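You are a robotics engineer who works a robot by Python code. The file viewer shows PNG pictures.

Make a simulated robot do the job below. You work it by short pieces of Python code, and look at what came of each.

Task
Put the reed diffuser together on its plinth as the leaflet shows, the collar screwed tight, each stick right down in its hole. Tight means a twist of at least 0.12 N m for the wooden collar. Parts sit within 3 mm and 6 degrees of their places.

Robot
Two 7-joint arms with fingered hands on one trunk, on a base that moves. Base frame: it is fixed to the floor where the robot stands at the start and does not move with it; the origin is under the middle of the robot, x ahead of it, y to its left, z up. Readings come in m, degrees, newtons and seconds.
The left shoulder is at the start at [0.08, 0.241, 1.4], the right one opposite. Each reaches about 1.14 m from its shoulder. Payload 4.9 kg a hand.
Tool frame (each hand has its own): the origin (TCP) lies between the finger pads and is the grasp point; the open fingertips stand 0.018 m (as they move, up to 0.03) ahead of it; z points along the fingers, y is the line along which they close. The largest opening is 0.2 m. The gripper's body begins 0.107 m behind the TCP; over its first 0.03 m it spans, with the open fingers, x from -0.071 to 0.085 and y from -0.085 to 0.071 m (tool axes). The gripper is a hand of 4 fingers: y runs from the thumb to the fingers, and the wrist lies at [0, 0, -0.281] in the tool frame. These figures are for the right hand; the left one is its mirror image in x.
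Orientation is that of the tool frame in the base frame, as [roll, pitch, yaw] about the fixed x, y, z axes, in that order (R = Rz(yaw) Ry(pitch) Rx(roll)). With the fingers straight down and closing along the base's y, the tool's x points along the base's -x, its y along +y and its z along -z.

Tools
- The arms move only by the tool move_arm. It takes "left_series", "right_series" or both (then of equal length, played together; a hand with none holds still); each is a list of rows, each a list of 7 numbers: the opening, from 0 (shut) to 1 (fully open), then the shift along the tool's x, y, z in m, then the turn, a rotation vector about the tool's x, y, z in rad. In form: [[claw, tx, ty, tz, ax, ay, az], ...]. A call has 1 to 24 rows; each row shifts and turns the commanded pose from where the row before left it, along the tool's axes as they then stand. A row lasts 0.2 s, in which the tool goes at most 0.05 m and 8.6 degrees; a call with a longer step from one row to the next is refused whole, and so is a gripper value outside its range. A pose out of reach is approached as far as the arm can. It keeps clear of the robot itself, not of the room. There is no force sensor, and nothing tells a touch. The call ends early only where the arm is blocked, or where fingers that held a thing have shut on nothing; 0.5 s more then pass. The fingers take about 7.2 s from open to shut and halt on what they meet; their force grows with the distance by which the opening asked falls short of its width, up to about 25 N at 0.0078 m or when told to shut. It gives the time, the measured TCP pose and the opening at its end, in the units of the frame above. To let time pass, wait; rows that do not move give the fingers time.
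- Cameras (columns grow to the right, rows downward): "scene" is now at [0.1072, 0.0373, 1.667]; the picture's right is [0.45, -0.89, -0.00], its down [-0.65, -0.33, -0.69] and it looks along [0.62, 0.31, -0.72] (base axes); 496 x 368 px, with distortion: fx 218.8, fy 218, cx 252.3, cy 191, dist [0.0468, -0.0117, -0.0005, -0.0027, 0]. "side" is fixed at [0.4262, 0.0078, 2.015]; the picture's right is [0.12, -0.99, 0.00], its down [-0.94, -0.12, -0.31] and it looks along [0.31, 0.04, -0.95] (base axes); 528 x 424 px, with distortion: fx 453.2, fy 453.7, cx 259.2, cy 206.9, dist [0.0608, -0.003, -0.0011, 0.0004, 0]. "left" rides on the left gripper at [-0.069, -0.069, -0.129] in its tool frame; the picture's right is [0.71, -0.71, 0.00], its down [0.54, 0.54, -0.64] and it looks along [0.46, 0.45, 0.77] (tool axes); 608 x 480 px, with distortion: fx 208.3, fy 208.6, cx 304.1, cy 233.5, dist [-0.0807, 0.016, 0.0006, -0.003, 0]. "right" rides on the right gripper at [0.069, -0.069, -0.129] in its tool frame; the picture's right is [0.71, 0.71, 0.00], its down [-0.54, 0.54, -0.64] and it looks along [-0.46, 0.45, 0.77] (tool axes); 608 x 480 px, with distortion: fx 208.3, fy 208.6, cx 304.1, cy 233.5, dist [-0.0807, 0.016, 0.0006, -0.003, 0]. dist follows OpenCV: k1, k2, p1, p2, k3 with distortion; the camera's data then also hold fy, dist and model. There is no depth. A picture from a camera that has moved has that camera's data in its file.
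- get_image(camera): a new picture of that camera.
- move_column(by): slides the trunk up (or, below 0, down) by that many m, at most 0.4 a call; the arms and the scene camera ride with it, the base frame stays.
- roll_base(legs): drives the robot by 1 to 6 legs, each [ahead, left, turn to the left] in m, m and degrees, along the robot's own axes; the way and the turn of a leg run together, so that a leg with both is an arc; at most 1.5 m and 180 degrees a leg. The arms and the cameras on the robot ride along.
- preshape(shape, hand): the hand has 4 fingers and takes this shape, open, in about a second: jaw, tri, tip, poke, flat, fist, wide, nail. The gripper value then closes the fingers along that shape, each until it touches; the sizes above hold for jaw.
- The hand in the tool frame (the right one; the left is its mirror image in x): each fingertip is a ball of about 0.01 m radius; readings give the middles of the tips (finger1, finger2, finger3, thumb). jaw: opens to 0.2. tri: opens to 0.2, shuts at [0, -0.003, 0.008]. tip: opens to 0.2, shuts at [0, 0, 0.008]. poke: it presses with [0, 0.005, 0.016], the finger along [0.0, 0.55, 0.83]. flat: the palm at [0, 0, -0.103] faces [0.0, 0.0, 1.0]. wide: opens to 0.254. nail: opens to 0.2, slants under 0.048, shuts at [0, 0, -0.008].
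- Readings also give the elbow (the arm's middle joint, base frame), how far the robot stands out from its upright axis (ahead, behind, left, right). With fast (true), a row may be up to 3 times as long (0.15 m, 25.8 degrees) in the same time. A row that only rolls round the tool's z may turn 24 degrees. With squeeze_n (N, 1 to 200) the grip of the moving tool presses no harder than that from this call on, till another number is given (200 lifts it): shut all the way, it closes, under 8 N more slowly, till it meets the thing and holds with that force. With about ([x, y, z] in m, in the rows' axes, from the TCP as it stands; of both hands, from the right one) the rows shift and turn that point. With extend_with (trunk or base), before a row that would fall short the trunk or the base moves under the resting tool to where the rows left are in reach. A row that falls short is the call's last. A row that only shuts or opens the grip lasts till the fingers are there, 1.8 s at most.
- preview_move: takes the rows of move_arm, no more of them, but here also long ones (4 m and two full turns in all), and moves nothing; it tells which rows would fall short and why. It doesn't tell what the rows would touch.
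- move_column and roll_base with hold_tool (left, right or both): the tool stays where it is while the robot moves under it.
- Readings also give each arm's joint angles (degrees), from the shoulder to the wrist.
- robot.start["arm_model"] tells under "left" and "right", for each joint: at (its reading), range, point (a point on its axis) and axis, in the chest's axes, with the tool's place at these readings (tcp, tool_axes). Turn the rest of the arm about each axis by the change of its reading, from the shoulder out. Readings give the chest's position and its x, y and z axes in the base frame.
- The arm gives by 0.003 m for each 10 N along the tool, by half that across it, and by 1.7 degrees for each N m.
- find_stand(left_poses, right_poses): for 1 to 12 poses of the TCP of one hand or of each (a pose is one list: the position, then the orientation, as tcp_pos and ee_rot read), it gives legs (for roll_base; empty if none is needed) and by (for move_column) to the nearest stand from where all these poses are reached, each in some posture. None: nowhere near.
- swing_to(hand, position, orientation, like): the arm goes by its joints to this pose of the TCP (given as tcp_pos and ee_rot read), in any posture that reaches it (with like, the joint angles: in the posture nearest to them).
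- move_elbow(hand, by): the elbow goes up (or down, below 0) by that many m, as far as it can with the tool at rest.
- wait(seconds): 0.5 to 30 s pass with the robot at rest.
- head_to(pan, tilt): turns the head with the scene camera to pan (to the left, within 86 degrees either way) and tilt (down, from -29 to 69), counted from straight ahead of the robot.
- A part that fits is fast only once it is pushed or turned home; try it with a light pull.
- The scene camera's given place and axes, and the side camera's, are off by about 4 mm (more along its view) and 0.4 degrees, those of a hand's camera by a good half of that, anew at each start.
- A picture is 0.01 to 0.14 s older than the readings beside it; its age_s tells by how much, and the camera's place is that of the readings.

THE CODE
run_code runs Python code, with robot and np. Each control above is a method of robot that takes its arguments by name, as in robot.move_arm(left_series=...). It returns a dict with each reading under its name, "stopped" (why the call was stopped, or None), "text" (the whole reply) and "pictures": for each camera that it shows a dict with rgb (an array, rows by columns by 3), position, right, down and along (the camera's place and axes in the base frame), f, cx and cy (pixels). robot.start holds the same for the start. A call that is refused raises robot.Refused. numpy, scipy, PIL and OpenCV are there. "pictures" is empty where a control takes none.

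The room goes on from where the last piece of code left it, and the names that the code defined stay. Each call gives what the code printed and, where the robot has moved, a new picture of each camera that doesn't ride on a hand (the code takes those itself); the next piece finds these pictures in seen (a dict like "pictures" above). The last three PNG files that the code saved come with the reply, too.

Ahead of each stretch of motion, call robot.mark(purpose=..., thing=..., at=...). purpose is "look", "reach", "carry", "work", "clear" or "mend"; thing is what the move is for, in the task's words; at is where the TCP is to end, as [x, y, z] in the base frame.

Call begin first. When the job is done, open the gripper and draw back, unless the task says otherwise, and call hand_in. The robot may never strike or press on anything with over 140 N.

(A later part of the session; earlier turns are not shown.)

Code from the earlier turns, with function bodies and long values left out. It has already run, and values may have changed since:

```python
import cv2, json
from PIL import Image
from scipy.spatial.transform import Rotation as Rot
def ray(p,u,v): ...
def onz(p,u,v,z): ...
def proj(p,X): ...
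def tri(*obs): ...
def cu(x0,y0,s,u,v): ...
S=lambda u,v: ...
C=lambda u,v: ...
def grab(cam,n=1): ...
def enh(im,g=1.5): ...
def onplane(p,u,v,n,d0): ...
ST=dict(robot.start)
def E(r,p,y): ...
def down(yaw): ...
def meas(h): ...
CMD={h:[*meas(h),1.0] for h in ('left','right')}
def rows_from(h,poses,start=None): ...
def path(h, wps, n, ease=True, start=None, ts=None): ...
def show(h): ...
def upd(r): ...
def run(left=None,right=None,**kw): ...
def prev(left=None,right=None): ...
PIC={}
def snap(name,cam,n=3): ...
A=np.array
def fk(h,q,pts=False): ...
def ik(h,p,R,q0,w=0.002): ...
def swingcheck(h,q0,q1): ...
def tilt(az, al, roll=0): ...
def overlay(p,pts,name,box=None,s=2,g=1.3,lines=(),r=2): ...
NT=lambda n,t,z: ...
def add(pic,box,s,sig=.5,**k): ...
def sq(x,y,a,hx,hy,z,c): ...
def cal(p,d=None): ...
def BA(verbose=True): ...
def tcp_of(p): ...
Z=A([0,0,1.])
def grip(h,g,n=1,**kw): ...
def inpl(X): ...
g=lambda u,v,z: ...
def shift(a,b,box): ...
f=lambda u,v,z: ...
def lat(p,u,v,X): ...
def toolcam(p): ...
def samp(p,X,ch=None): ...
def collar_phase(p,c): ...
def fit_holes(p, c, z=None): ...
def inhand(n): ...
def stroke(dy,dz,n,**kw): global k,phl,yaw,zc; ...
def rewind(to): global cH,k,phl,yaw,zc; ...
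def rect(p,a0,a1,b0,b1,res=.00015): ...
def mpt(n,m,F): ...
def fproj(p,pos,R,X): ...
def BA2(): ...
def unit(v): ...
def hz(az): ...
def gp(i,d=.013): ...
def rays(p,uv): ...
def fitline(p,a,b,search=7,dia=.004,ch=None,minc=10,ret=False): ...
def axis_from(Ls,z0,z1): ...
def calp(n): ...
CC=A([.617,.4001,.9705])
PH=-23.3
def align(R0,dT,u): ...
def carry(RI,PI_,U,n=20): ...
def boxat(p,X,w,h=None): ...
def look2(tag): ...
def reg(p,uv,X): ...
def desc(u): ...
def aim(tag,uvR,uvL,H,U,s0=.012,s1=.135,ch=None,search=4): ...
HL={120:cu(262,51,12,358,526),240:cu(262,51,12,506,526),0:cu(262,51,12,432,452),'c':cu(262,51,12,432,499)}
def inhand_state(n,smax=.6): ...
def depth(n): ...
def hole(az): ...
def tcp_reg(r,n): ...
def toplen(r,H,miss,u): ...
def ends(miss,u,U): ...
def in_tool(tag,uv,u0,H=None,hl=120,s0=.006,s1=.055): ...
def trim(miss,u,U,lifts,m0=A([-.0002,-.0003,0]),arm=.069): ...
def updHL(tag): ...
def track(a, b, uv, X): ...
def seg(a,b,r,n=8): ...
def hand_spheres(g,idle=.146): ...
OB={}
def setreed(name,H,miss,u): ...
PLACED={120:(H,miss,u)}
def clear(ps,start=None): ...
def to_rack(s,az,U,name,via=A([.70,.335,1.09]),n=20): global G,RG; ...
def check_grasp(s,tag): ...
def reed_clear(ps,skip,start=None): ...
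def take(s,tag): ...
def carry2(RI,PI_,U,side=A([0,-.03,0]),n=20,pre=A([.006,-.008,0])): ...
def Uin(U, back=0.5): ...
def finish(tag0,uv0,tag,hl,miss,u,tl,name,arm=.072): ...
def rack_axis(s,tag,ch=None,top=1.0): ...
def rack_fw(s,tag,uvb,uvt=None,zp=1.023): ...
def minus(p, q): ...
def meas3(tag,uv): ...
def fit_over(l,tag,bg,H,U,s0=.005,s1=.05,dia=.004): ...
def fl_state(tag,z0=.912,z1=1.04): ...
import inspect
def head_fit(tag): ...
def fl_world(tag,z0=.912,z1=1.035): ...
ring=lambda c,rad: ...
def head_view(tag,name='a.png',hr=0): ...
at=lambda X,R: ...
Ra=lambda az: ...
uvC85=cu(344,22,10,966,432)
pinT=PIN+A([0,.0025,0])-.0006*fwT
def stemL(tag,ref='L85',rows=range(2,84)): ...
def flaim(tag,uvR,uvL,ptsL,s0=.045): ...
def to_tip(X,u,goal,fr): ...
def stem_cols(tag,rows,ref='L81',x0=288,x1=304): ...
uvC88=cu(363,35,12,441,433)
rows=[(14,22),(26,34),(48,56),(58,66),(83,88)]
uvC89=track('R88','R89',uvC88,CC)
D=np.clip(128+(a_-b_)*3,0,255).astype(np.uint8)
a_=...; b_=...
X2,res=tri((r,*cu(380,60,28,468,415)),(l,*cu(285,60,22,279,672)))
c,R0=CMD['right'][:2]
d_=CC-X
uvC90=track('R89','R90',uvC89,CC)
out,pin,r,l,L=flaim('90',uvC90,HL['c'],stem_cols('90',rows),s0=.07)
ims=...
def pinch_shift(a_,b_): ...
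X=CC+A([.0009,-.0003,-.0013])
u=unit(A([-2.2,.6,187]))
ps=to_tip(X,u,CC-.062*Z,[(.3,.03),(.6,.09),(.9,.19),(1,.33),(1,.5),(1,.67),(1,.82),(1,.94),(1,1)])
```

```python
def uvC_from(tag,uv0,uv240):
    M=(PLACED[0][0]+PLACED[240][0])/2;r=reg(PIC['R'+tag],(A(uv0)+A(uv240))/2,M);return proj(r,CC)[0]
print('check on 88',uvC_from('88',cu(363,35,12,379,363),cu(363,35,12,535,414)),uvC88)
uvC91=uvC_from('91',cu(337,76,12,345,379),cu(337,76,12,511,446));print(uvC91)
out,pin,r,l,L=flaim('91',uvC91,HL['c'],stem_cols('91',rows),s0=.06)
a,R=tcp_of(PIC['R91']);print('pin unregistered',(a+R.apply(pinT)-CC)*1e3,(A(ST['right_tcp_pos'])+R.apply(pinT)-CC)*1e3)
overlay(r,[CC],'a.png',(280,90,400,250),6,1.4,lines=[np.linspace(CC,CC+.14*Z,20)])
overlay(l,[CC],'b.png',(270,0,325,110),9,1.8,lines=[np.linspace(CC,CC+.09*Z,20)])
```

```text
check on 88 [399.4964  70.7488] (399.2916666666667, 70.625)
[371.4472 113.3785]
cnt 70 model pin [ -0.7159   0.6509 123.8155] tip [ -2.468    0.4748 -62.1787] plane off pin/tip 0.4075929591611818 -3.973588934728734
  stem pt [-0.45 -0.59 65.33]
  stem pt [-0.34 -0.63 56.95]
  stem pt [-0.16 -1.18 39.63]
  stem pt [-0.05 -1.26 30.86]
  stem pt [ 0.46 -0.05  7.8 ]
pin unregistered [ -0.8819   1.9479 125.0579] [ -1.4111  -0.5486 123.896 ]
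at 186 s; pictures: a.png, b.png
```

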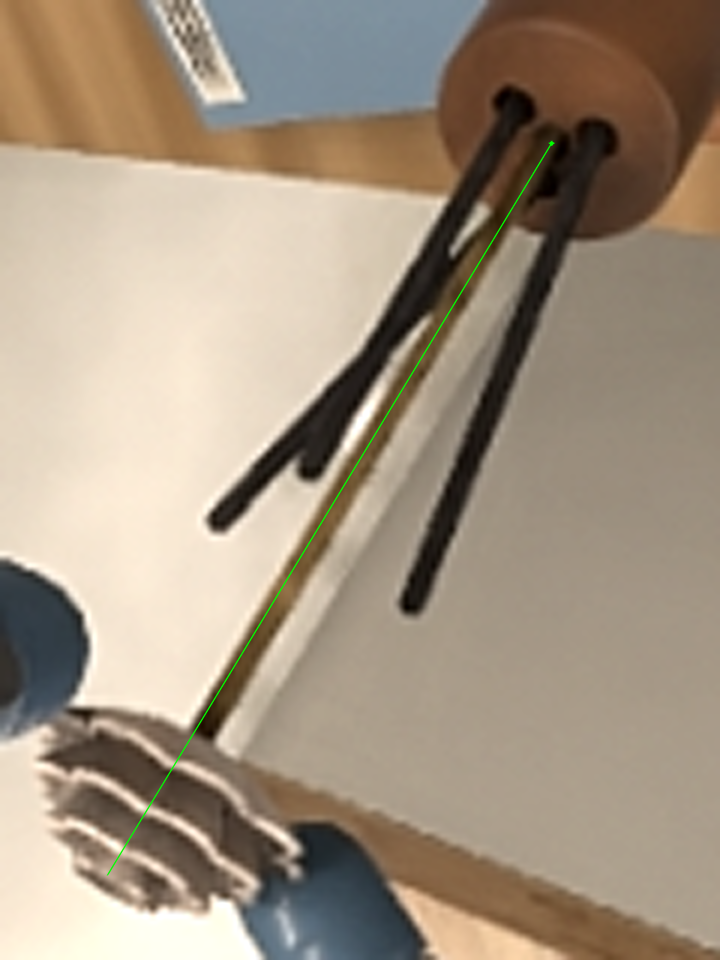

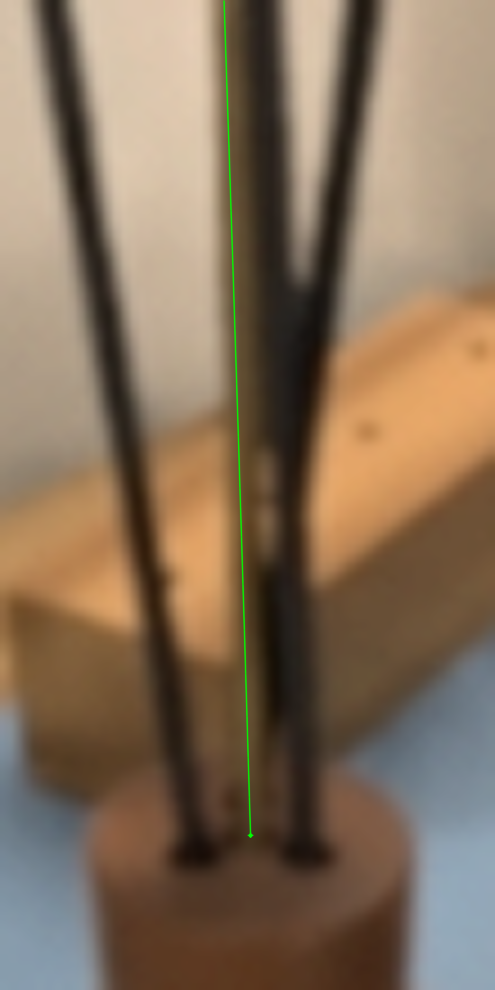

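```python
c,R0=CMD['right'][:2];piv=c+R0.apply(pinT);rv=align(Rot.identity(),unit(A([-2.2,.6,124])),Z).as_rotvec();ps=[]
for f_,g_ in[(.4,.2),(.8,.48),(1,.75),(1,.92),(1,1)]:
    Q=Rot.from_rotvec(rv*f_);ps.append((piv+A([.0013*f_,0,-.0202*g_])+Q.apply(c-piv),Q*R0,0))
run(right=ps)
look2('92');updHL('92');pinch_shift('R91','R92')
uvC92=track('R91','R92',uvC91,CC);print(uvC92)
out,pin,r,l,L=flaim('92',uvC92,HL['c'],stem_cols('92',rows),s0=.045)
overlay(r,[CC],'c.png',(275,100,395,250),6,1.4,lines=[np.linspace(CC,CC+.125*Z,20)])
```

```text
right t 187.4 pos [0.6155 0.3946 1.0803] rot [177.6, 46.5, -126.7] gap 0.038 err mm [-0.5101 -0.2746 -0.5939] deg [ 0.09 -0.17  0.03] 
  q [45.4, 61.8, -96.9, 134.8, 28.0, -75.8, -35.2] elbow [0.6003, -0.1692, 1.1873] chest [0.0634, 0.1472, 1.4003] 
  tips [[0.1261, -0.0005, 0.0007], [0.0001, 0.0296, 0.0076], [-0.1256, -0.001, 0.0011], [0.0, -0.0264, 0.0082]]
(327, 90, 397, 160) (262, 50, 332, 120)
left drift (0.979, array([-0.2834,  0.154 ]))
R91 R92 head (0.991, array([-0.0314,  0.0707])) f2 (0.992, array([0.2154, 0.0296])) th (0.933, array([-0.1044,  0.0809]))
[363.1331 127.7136]
cnt 70 model pin [  0.8311  -0.9183 104.8988] tip [ -3.3438   0.234  -81.0533] plane off pin/tip 0.4459318287192202 -4.251811113877351
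  stem pt [ 0.5 -0.7 65. ]
  stem pt [ 0.51 -0.72 56.62]
  stem pt [ 0.53 -0.91 39.36]
  stem pt [ 0.49 -1.33 30.57]
  stem pt [ 0.71 -0.08  7.61]
at 187 s; pictures: scene, side, a.png, b.png, c.png
```

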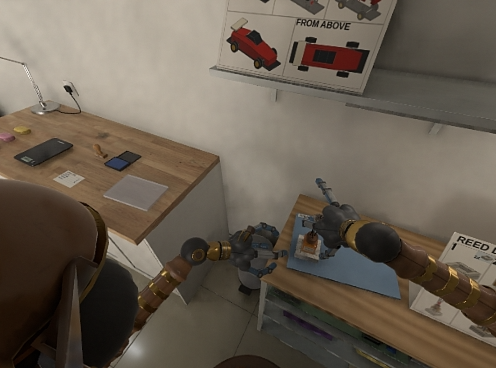

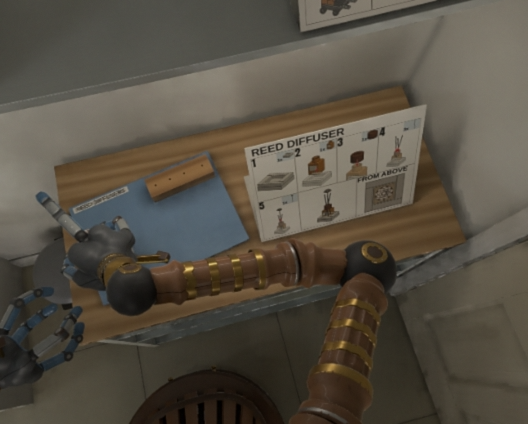

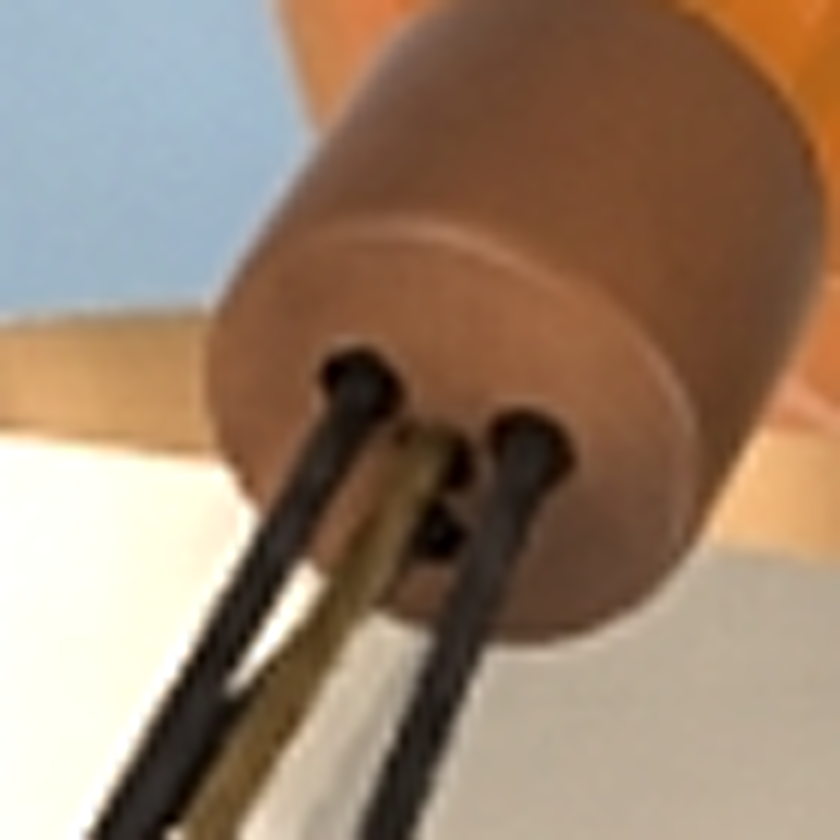

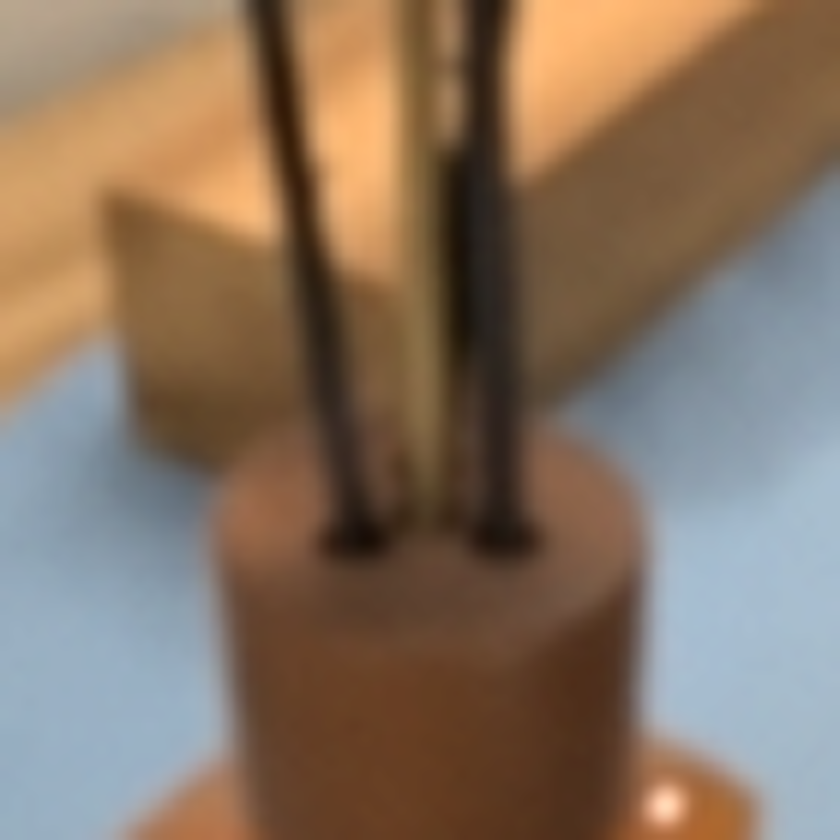

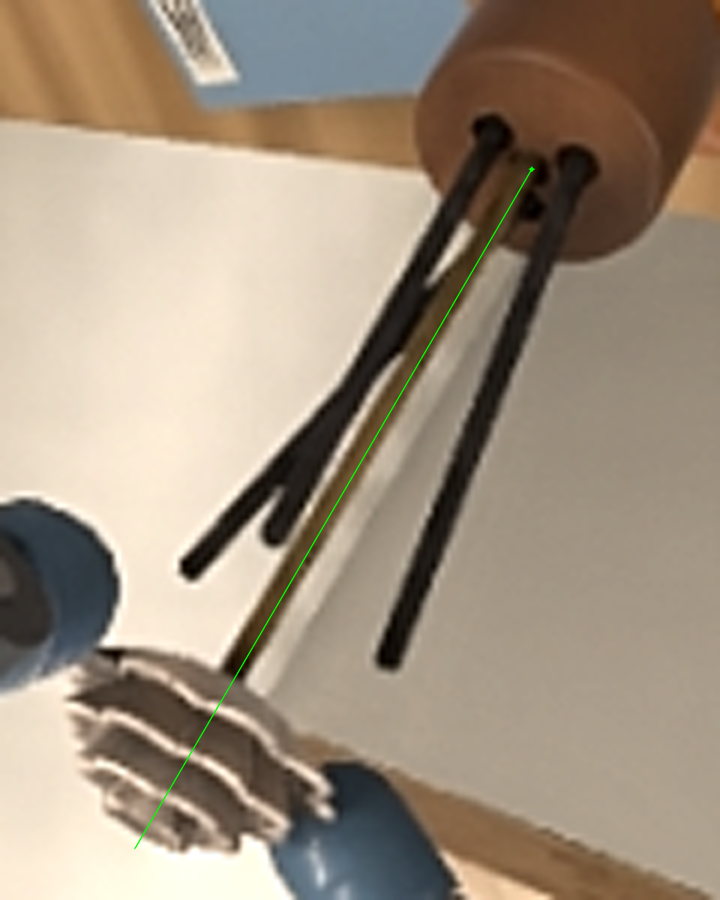

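```python
c,R0=CMD['right'][:2];c2=c+A([-.0008,.0007,-.0015])
run(right=[(c2,R0,0)])
snap('R93','right',4);snap('L93','left',5);updHL('93');pinch_shift('R92','R93')
uvC93=track('R92','R93',uvC92,CC)
out,pin,r,l,L=flaim('93',uvC93,HL['c'],stem_cols('93',rows),s0=.045)
RET=c2-.13*hz(55)+.09*Z
robot.mark(purpose='clear',thing='flower stick',at=[float(v) for v in RET])
grip('right',.33,1)
snap('R94','right',4);snap('L94','left',6);updHL('94')
uvC94=track('R93','R94',uvC93,CC)
out,pin,r,l,L=flaim('94',uvC94,HL['c'],stem_cols('94',rows),s0=.045)
print(shift('R93','R94',(294,214,320,234)),uvC94-uvC93)
overlay(r,[CC],'a.png',(260,100,395,265),6,1.4,lines=[np.linspace(CC,CC+.125*Z,20)])
overlay(l,[CC],'b.png',(270,0,325,110),9,1.8,lines=[np.linspace(CC,CC+.09*Z,20)])
```

```text
right t 188.0 pos [0.6152 0.3951 1.079 ] rot [177.6, 46.5, -126.7] gap 0.0379 err mm [-0.0101 -0.4746 -0.3939] deg [ 0.09 -0.17  0.03] 
  q [45.3, 61.6, -97.0, 134.8, 27.8, -75.9, -35.1] elbow [0.5976, -0.1721, 1.1818] chest [0.0635, 0.1472, 1.4003] 
  tips [[0.1261, -0.0005, 0.0007], [0.0001, 0.0296, 0.0076], [-0.1256, -0.001, 0.0011], [0.0, -0.0264, 0.0082]]
left drift (0.98, array([-0.2132,  0.2148]))
R92 R93 head (0.974, array([-0.1577,  0.2016])) f2 (0.997, array([ 0.1226, -0.0449])) th (0.991, array([0.0468, 0.0211]))
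cnt 70 model pin [  0.0663   0.5663 103.275 ] tip [ -3.7164   1.9778 -82.6838] plane off pin/tip 0.45963287739273667 -5.093615554985833
  stem pt [-0.18 -0.27 65.31]
  stem pt [-0.12 -0.36 56.93]
  stem pt [-0.06 -0.99 39.63]
  stem pt [-0.07 -1.6  30.81]
  stem pt [ 0.26 -0.69  7.77]
right t 189.7 pos [0.6152 0.3951 1.079 ] rot [177.6, 46.5, -126.7] gap 0.0659 err mm [-0.0101 -0.4746 -0.3939] deg [ 0.09 -0.17  0.03] 
  q [45.3, 61.6, -97.0, 134.8, 27.8, -75.9, -35.1] elbow [0.5976, -0.1721, 1.1818] chest [0.0635, 0.1472, 1.4003] 
  tips [[0.1449, -0.0004, -0.0119], [0.0003, 0.0429, 0.0071], [-0.138, 0.0, -0.0058], [-0.0009, -0.042, 0.0077]]
left drift (0.982, array([-0.2103,  0.2135]))
cnt 70 model pin [  0.1186   0.4997 103.2081] tip [ -3.664    1.9111 -82.7507] plane off pin/tip 2.901989114782831 -3.791750089585694
  stem pt [-2.24  0.57 65.98]
  stem pt [-2.12  0.55 57.67]
  stem pt [-1.92  0.08 40.51]
  stem pt [-1.84 -0.34 31.77]
  stem pt [-1.41  0.33  8.83]
(0.948, array([3.5214, 1.1352])) [0.0032 0.1238]
at 190 s; pictures: scene, side, a.png, b.png
```

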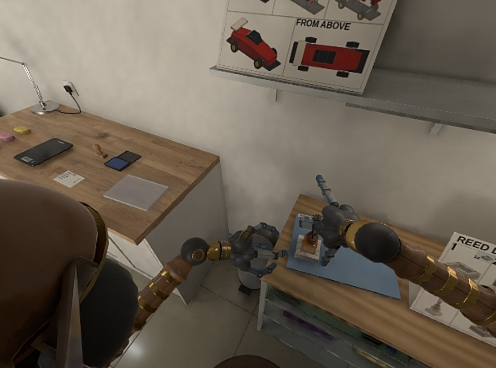

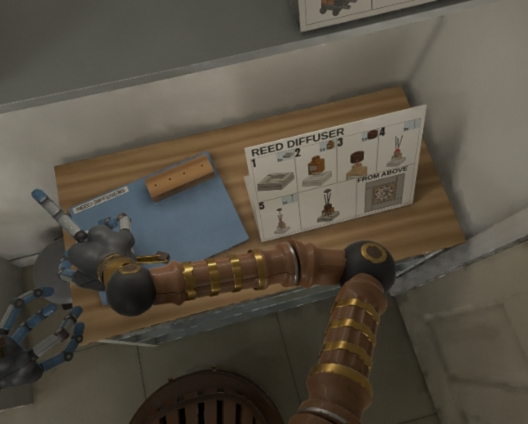

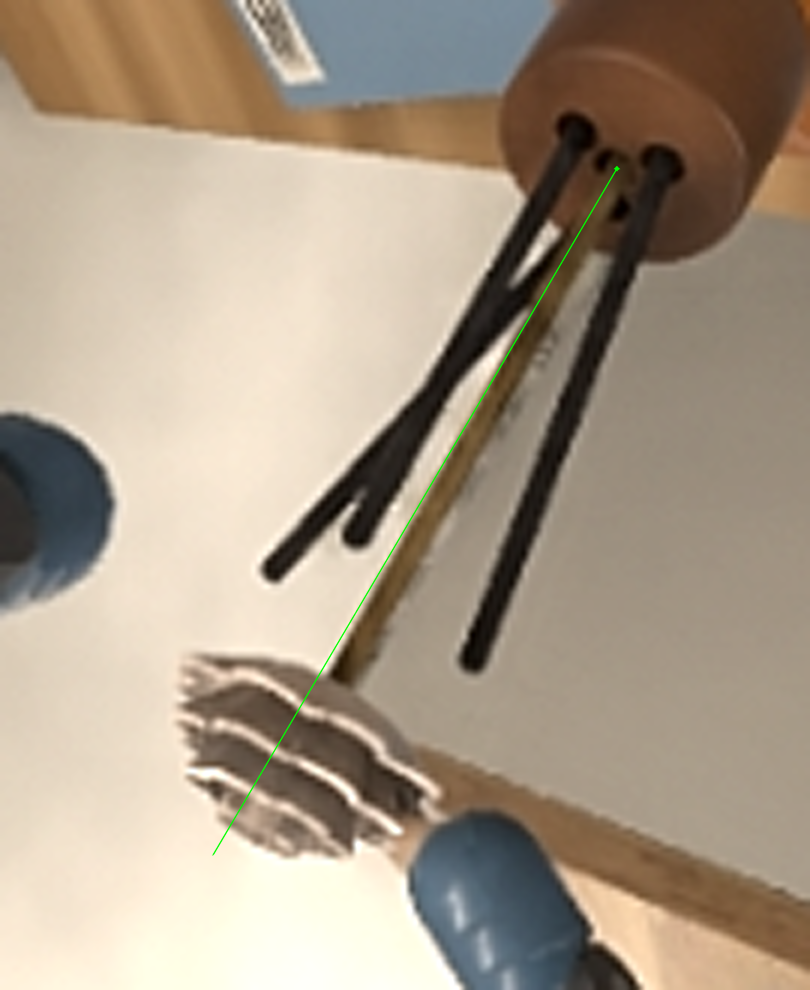

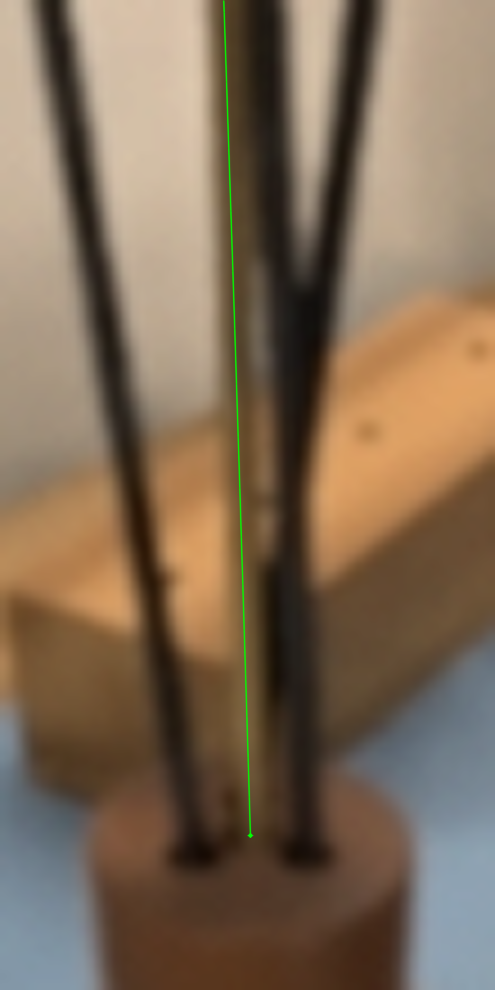

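```python
Hh=CC+A([-.0028,.0007,.1035])
OB['fl']=np.vstack([np.r_[Hh,.0205],np.r_[Hh+.008*Z,.013]]+[np.r_[CC+(Hh-CC)*f_,.002] for f_ in np.linspace(0,1,20)])
c,R0=CMD['right'][:2]
pr=path('right',[(c+.035*Z-.022*hz(55),R0,.36),(RET,R0,.36)],9)
cl,Rl=CMD['left'][:2]
pl=path('left',[(cl-.05*hz(-25)+.07*Z,Rl,.45)],9)
clear(pr);prev(right=pr,left=pl)
run(right=pr,left=pl)
r=snap('R95','right',6);l=snap('L95','left',8);s=snap('S95','side',6);h=snap('H95','scene',6)
M=CC+.02*Z
overlay(cal(r),[],'a.png',boxat(cal(r),M,190),5,1.4);print(boxat(cal(r),M,190))
overlay(cal(l),[],'b.png',boxat(cal(l),M,130,210),5,1.8);print(boxat(cal(l),M,130,210))
overlay(cal(s),[],'c.png',(40,90,470,350),3,1.3)
```

```text
clearance mm {'d1': 34.9, 'bottle': 51.8, 'leaf': 258.3, 'left': 90.3, 'd2': 23.0, 'd3': 27.0, 'fl': 8.9}
right hand would fall short: row 6, 7, 8, 9 (row 6: joint 4 at its end (1 is at the shoulder); short by 0.017 m and 0.0 degrees; the last pose is in reach with the trunk moved by 0.2 m; with extend_with the robot looks for a place from which the rows are in reach)
left fingertips at the last pose, as now bent (base frame): [[0.46, 0.504, 1.066], [0.431, 0.518, 0.997], [0.399, 0.449, 0.997], [0.428, 0.434, 1.067]]
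right fingertips at the last pose, as now bent (base frame): [[0.476, 0.201, 1.072], [0.509, 0.318, 1.165], [0.595, 0.361, 1.273], [0.578, 0.269, 1.162]]
left t 191.6 pos [0.4347 0.4737 1.0173] rot [-123.7, 39.7, -137.9] gap 0.0903 err mm [ 10.0154  -7.4309 -17.7   ] deg [0.06 0.27 0.2 ] 
  q [-39.6, -39.4, 42.7, 142.6, 64.0, -54.7, 96.2] elbow [-0.1892, 0.505, 1.0378] chest [0.0634, 0.1473, 1.3998] 
  tips [[-0.0542, -0.0002, 0.0078], [0.0003, 0.0545, 0.0082], [0.0539, 0.0, 0.0081], [-0.0006, -0.055, 0.0082]]
right t 191.6 pos [0.5758 0.3393 1.1486] rot [177.5, 46.3, -126.8] gap 0.0718 err mm [ 35.1549  50.2152 -20.7939] deg [-0.03  0.    0.  ] 
  q [49.1, 65.4, -90.9, 146.9, 35.9, -84.3, -32.5] elbow [0.6028, -0.1998, 1.2131] chest [0.0634, 0.1473, 1.3998] 
  tips [[0.1441, 0.0, -0.0112], [-0.0002, 0.0465, 0.008], [-0.1455, 0.0001, -0.0131], [-0.0007, -0.0464, 0.0089]]
(243, 23, 433, 213)
(233, 0, 363, 210)
at 192 s; pictures: scene, side, a.png, b.png, c.png
```

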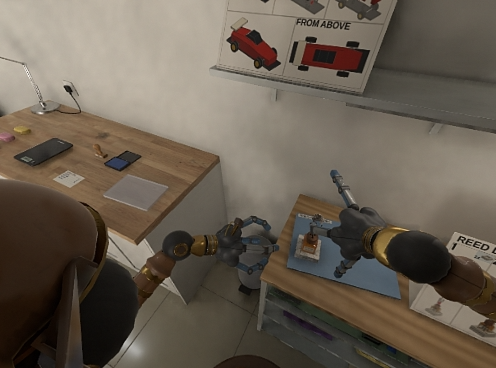

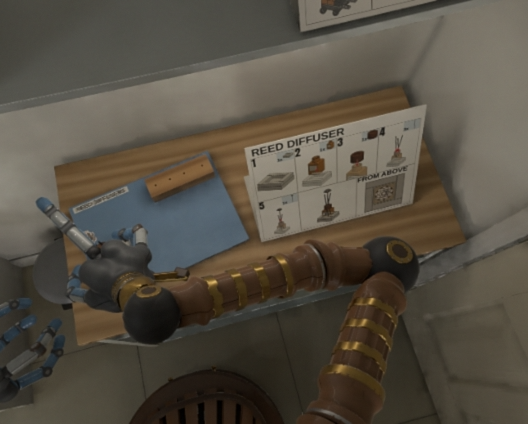

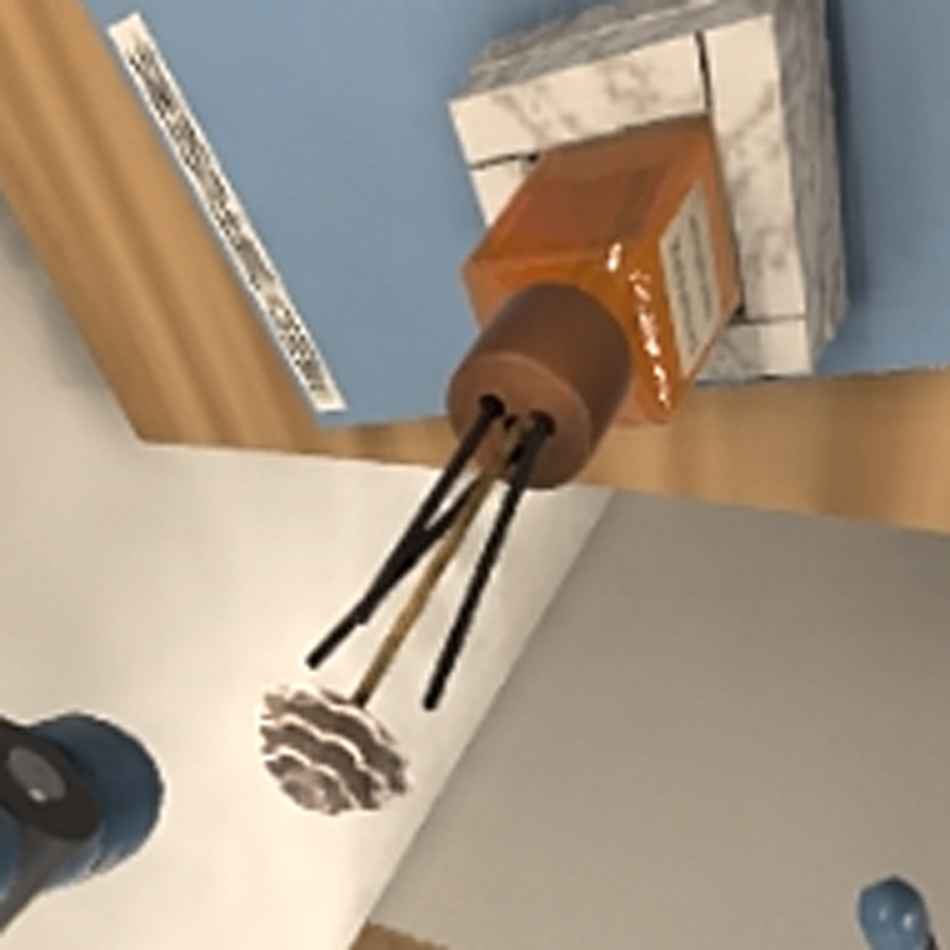

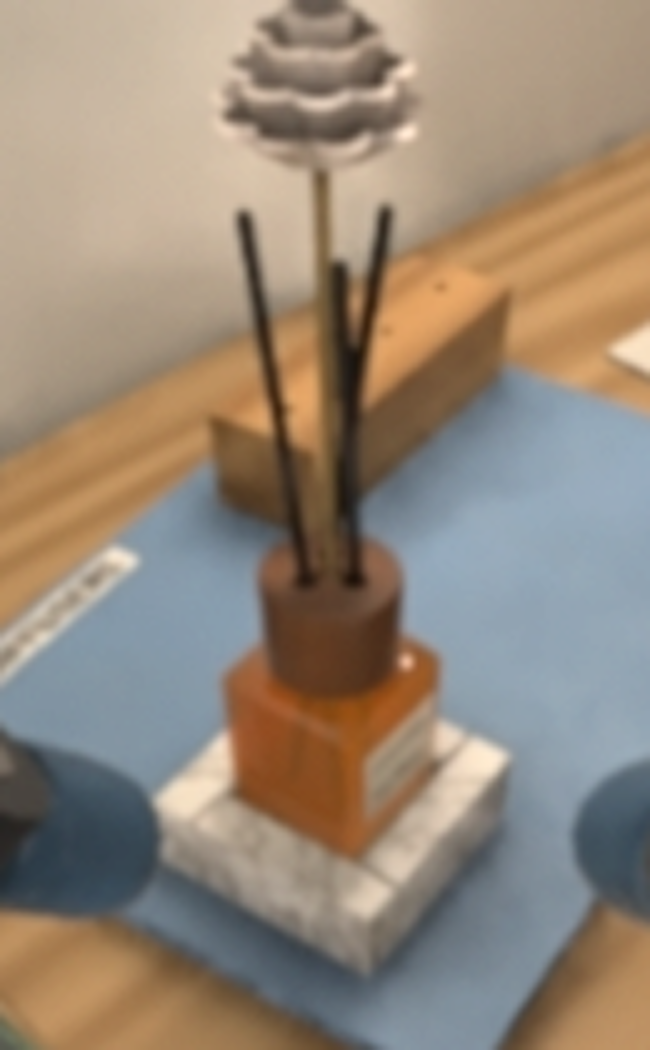

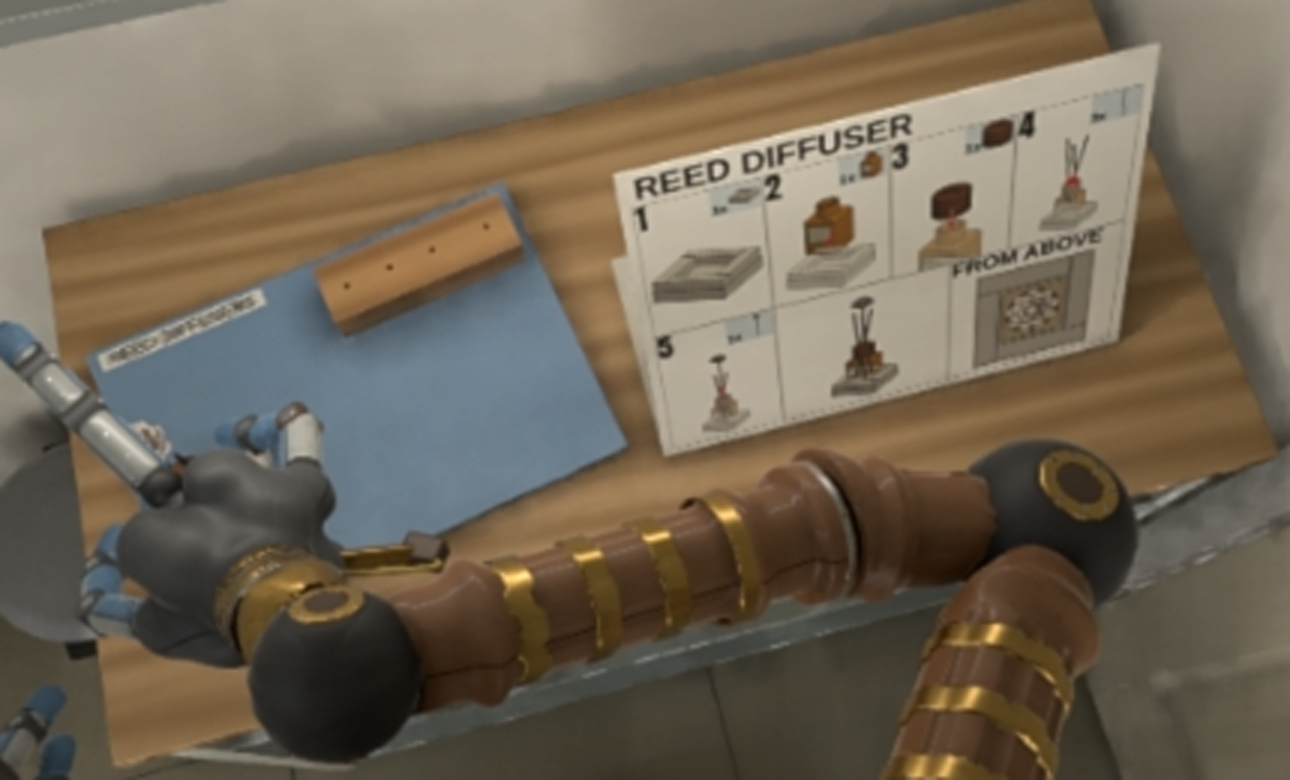

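```python
print(ST['text'][:300])
for h_ in('left','right'):
    CMD[h_]=[A(ST[h_+'_tcp_pos']),Rot.from_euler('xyz',ST[h_+'_ee_rot'],degrees=True),CMD[h_][2]]
r94=reg(PIC['R94'],uvC94,CC)
r85=reg(PIC['R85'],uvC85,CC)
l95=reg(PIC['L95'],(A(cu(233,0,5,306,581))+A(cu(233,0,5,353,580)))/2,(PLACED[120][0]+PLACED[240][0])/2)
tops={120:((272,572),(243,213),(149,845)),0:((357,537),(386,209),(378,695)),240:((473,662),(340,264),(444,930))}
for k_,(ur,ul,u85) in tops.items():
    X,res=tri((r94,*cu(260,100,6,*ur)),(l95,*cu(233,0,5,*ul)),(r85,*cu(385,30,10,*u85)))
    Hk=hole(k_);print(k_,Hk,PLACED[k_][1])
    H_,U_=Hk if isinstance(Hk,tuple) else (Hk,None)
    u=unit(X-H_-PLACED[k_][1]);print('  top',X,res,'len %.1f'%(np.linalg.norm(X-H_)*1e3),desc(u), desc(U_) if U_ is not None else '')
    if U_ is not None: ends(PLACED[k_][1],u,U_)
X,res=tri((r94,*cu(260,100,6,341,678)),(l95,*cu(233,0,5,321,163)));print('head base',(X-CC)*1e3,res)
clear([CMD['right']])
```

```text
t: 191.6
left_tcp_pos: [0.4347, 0.4737, 1.0173]
left_ee_rot: [-123.7, 39.7, -137.9]
left_finger_gap: 0.0903
left_shape: jaw
left_fingertips: [[-0.0542, -0.0002, 0.0078], [0.0003, 0.0545, 0.0082], [0.0539, 0.0, 0.0081], [-0.0006, -0.055, 0.0082]]
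left_joint angles: [-39.6, -39.4, 42.7, 142.6, 64.0, -
120 (array([0.6129, 0.4072, 0.9705]), array([0.1387, 0.1045, 0.9848])) [ 0.0004 -0.0002  0.    ]
  top [0.6325 0.4117 1.0523] [0.0002, 0.0, 0.0002] len 84.2 tilt 13.6 az 13.9 tilt 10.0 az 37.0
  angle 5.85 foot [-7.1  3.8] top [ 8.  -4.3]
0 (array([0.6252, 0.4001, 0.9705]), array([ 0.0212, -0.1724,  0.9848])) [ 0.     -0.0004  0.    ]
  top [0.6193 0.3833 1.0532] [0.0001, 0.0002, 0.0003] len 84.6 tilt 11.9 az -109.8 tilt 10.0 az -83.0
  angle 5.36 foot [7.7 1.4] top [-7.7 -2.2]
240 (array([0.6129, 0.393 , 0.9705]), array([-0.1598,  0.0678,  0.9848])) [ 0.0003 -0.0005  0.    ]
  top [0.5997 0.4037 1.0534] [0.0005, 0.0004, 0.0008] len 84.6 tilt 11.9 az 140.3 tilt 10.0 az 157.0
  angle 3.69 foot [ 0.2 -5.9] top [0.4 5. ]
head base [-2.823   0.4623 94.9135] [0.0001, 0.0001]
clearance mm {'d1': 117.3, 'bottle': 144.7, 'leaf': 277.4, 'left': 119.2, 'd2': 100.0, 'd3': 96.3, 'fl': 74.8}
at 192 s; pictures: none, as the robot has not moved
```

```python
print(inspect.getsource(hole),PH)
for k_,(ur,ul,u85) in tops.items():
    X,res=tri((r94,*cu(260,100,6,*ur)),(l95,*cu(233,0,5,*ul)),(r85,*cu(385,30,10,*u85)))
    H_,U_=hole(k_+PH)
    u=unit(X-H_-PLACED[k_][1]);print(k_,H_,'len %.1f'%(np.linalg.norm(X-H_)*1e3),desc(u),'want',desc(U_));ends(PLACED[k_][1],u,U_)
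lines=[np.linspace(H_,H_+.085*U_,10) for H_,U_ in[hole(k_+PH) for k_ in tops]]+[np.linspace(CC,CC+.095*Z,10)]
overlay(r94,[],'a.png',(280,100,395,250),6,1.4,lines=lines)
overlay(l95,[],'b.png',(263,0,333,140),7,1.8,lines=lines)
h=cal(PIC['H95']);overlay(h,[],'c.png',(240,160,496,368),4,1.2)
```

```text
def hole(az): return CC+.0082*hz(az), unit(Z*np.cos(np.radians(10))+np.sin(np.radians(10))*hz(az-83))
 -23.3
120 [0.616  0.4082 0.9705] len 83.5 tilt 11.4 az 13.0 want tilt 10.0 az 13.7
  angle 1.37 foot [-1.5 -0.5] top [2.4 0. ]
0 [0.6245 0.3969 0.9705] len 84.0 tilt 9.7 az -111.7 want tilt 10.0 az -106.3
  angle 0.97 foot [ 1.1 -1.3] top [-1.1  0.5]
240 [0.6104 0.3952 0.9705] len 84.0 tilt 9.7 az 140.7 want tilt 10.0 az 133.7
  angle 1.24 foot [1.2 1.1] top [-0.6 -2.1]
at 192 s; pictures: a.png, b.png, c.png
```

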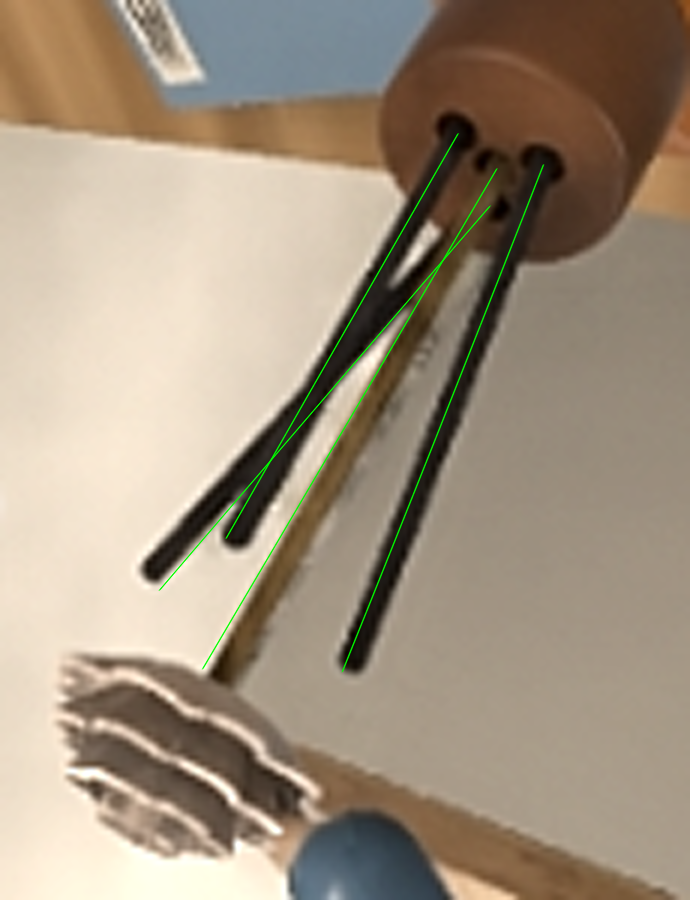

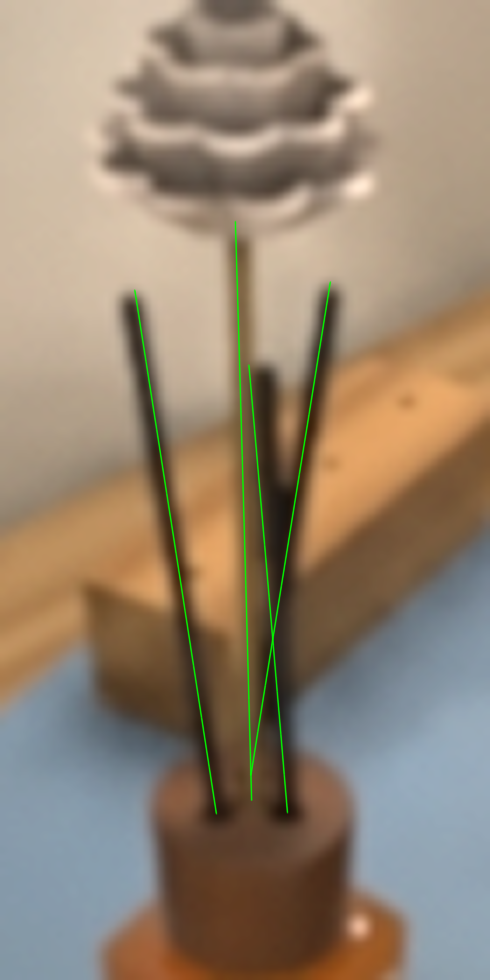

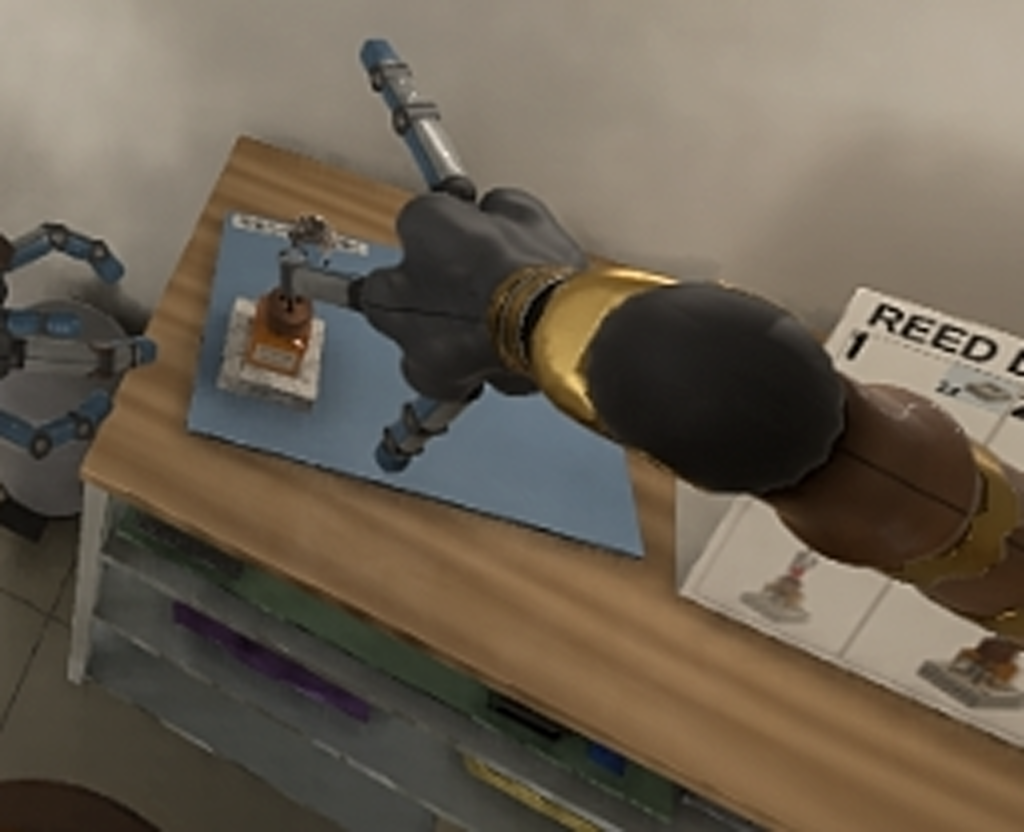

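```python
c,R0=CMD['right'][:2];RET=c+.10*hz(-42)+.04*Z
pr=path('right',[(RET,R0,.4)],6);clear(pr);r_=prev(right=pr)
if 'every row is in reach' in r_['text']:
    robot.mark(purpose='clear',thing='flower stick',at=[float(v) for v in RET])
    run(right=pr);clear([CMD['right']])
l=snap('L96','left',8);r=snap('R96','right',4)
ims=[cv2.resize(enh(PIC[n]['rgb'],1.8)[0:210,233:363],None,fx=4,fy=4,interpolation=cv2.INTER_CUBIC) for n in('L95','L96')]
Image.fromarray(np.hstack(ims)).save('a.png')
print(shift('L95','L96',(274,5,320,100)),shift('L95','L96',(274,110,325,175)))
overlay(cal(r),[],'b.png',None,2,1.3)
```

```text
clearance mm {'d1': 119.2, 'bottle': 145.6, 'leaf': 196.3, 'left': 121.4, 'd2': 100.4, 'd3': 98.2, 'fl': 74.8}
every row is in reach
right fingertips at the last pose, as now bent (base frame): [[0.585, 0.186, 1.093], [0.615, 0.303, 1.185], [0.705, 0.345, 1.304], [0.69, 0.251, 1.182]]
right t 193.4 pos [0.6498 0.2714 1.1906] rot [177.5, 46.3, -126.8] gap 0.0787 err mm [-0.3145 -0.9869  2.    ] deg [0. 0. 0.] 
  q [61.9, 70.2, -84.1, 143.9, 50.7, -75.3, -44.2] elbow [0.5725, -0.2877, 1.2526] chest [0.064, 0.1466, 1.4002] 
  tips [[0.1441, 0.0, -0.0112], [-0.0004, 0.0489, 0.0081], [-0.1455, 0.0001, -0.0131], [0.001, -0.0487, 0.0082]]
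clearance mm {'d1': 157.1, 'bottle': 200.2, 'leaf': 196.3, 'left': 213.1, 'd2': 150.8, 'd3': 138.8, 'fl': 114.7}
(0.987, array([-0.3192,  0.8775])) (0.997, array([-0.1353,  0.438 ]))
at 193 s; pictures: scene, side, a.png, b.png
```

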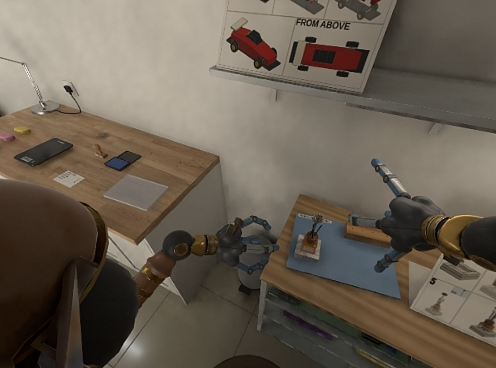

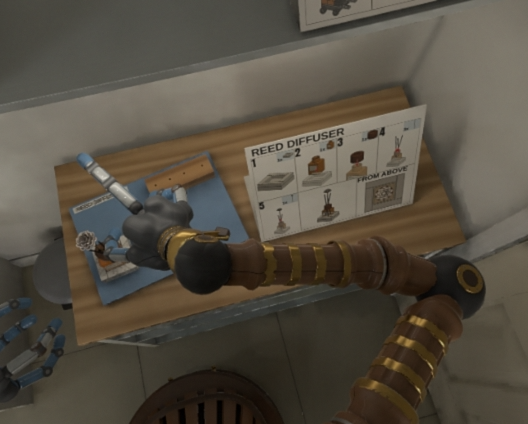

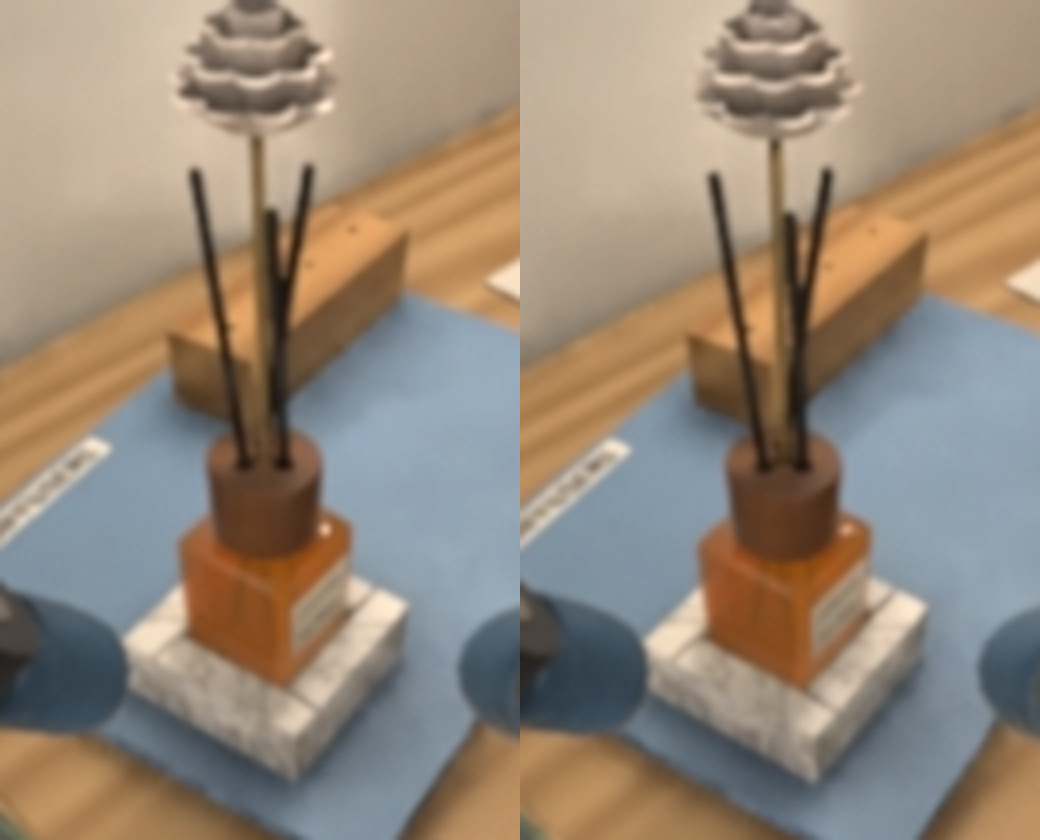

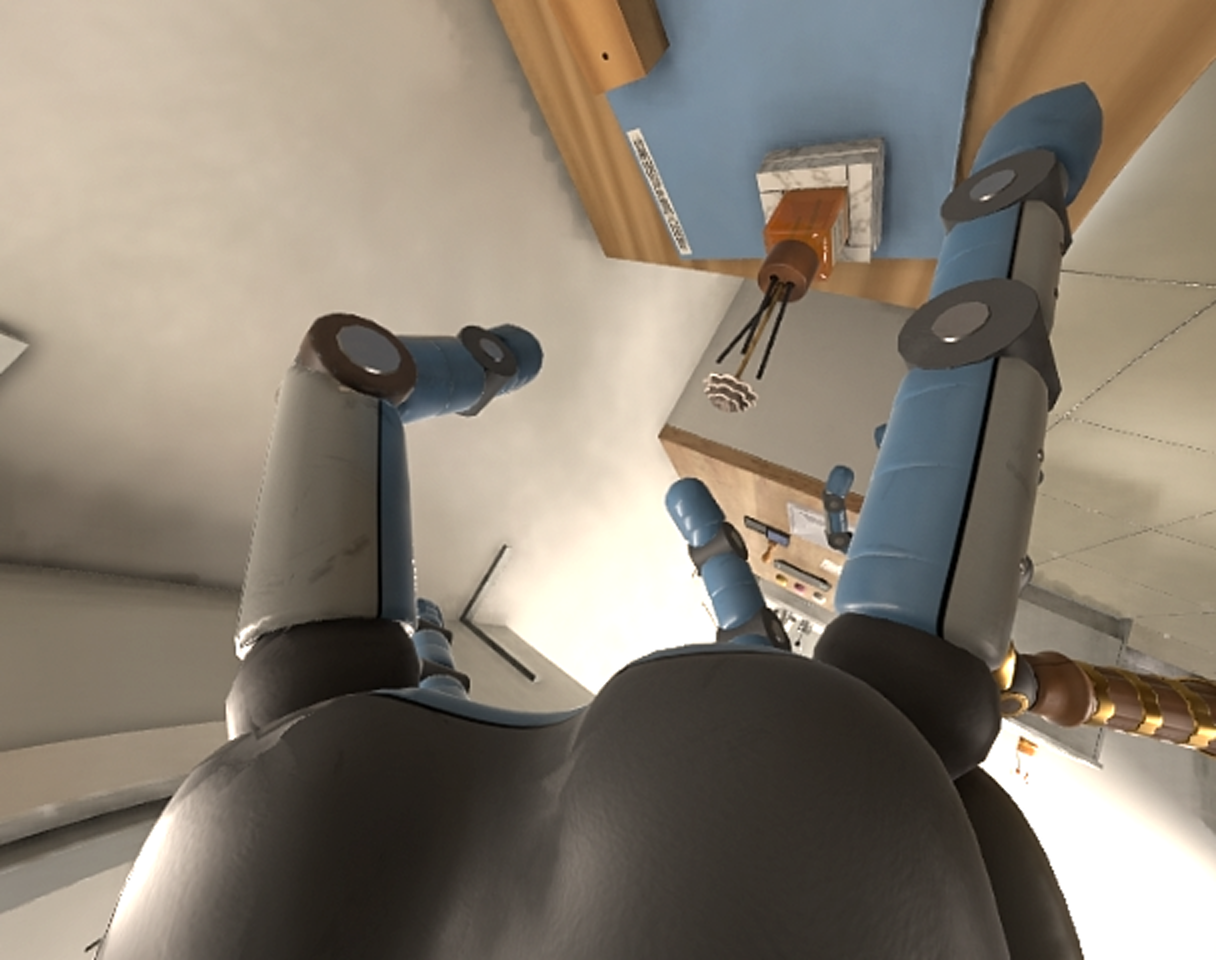

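Request:
hand_in()

```text
Handed in.
```

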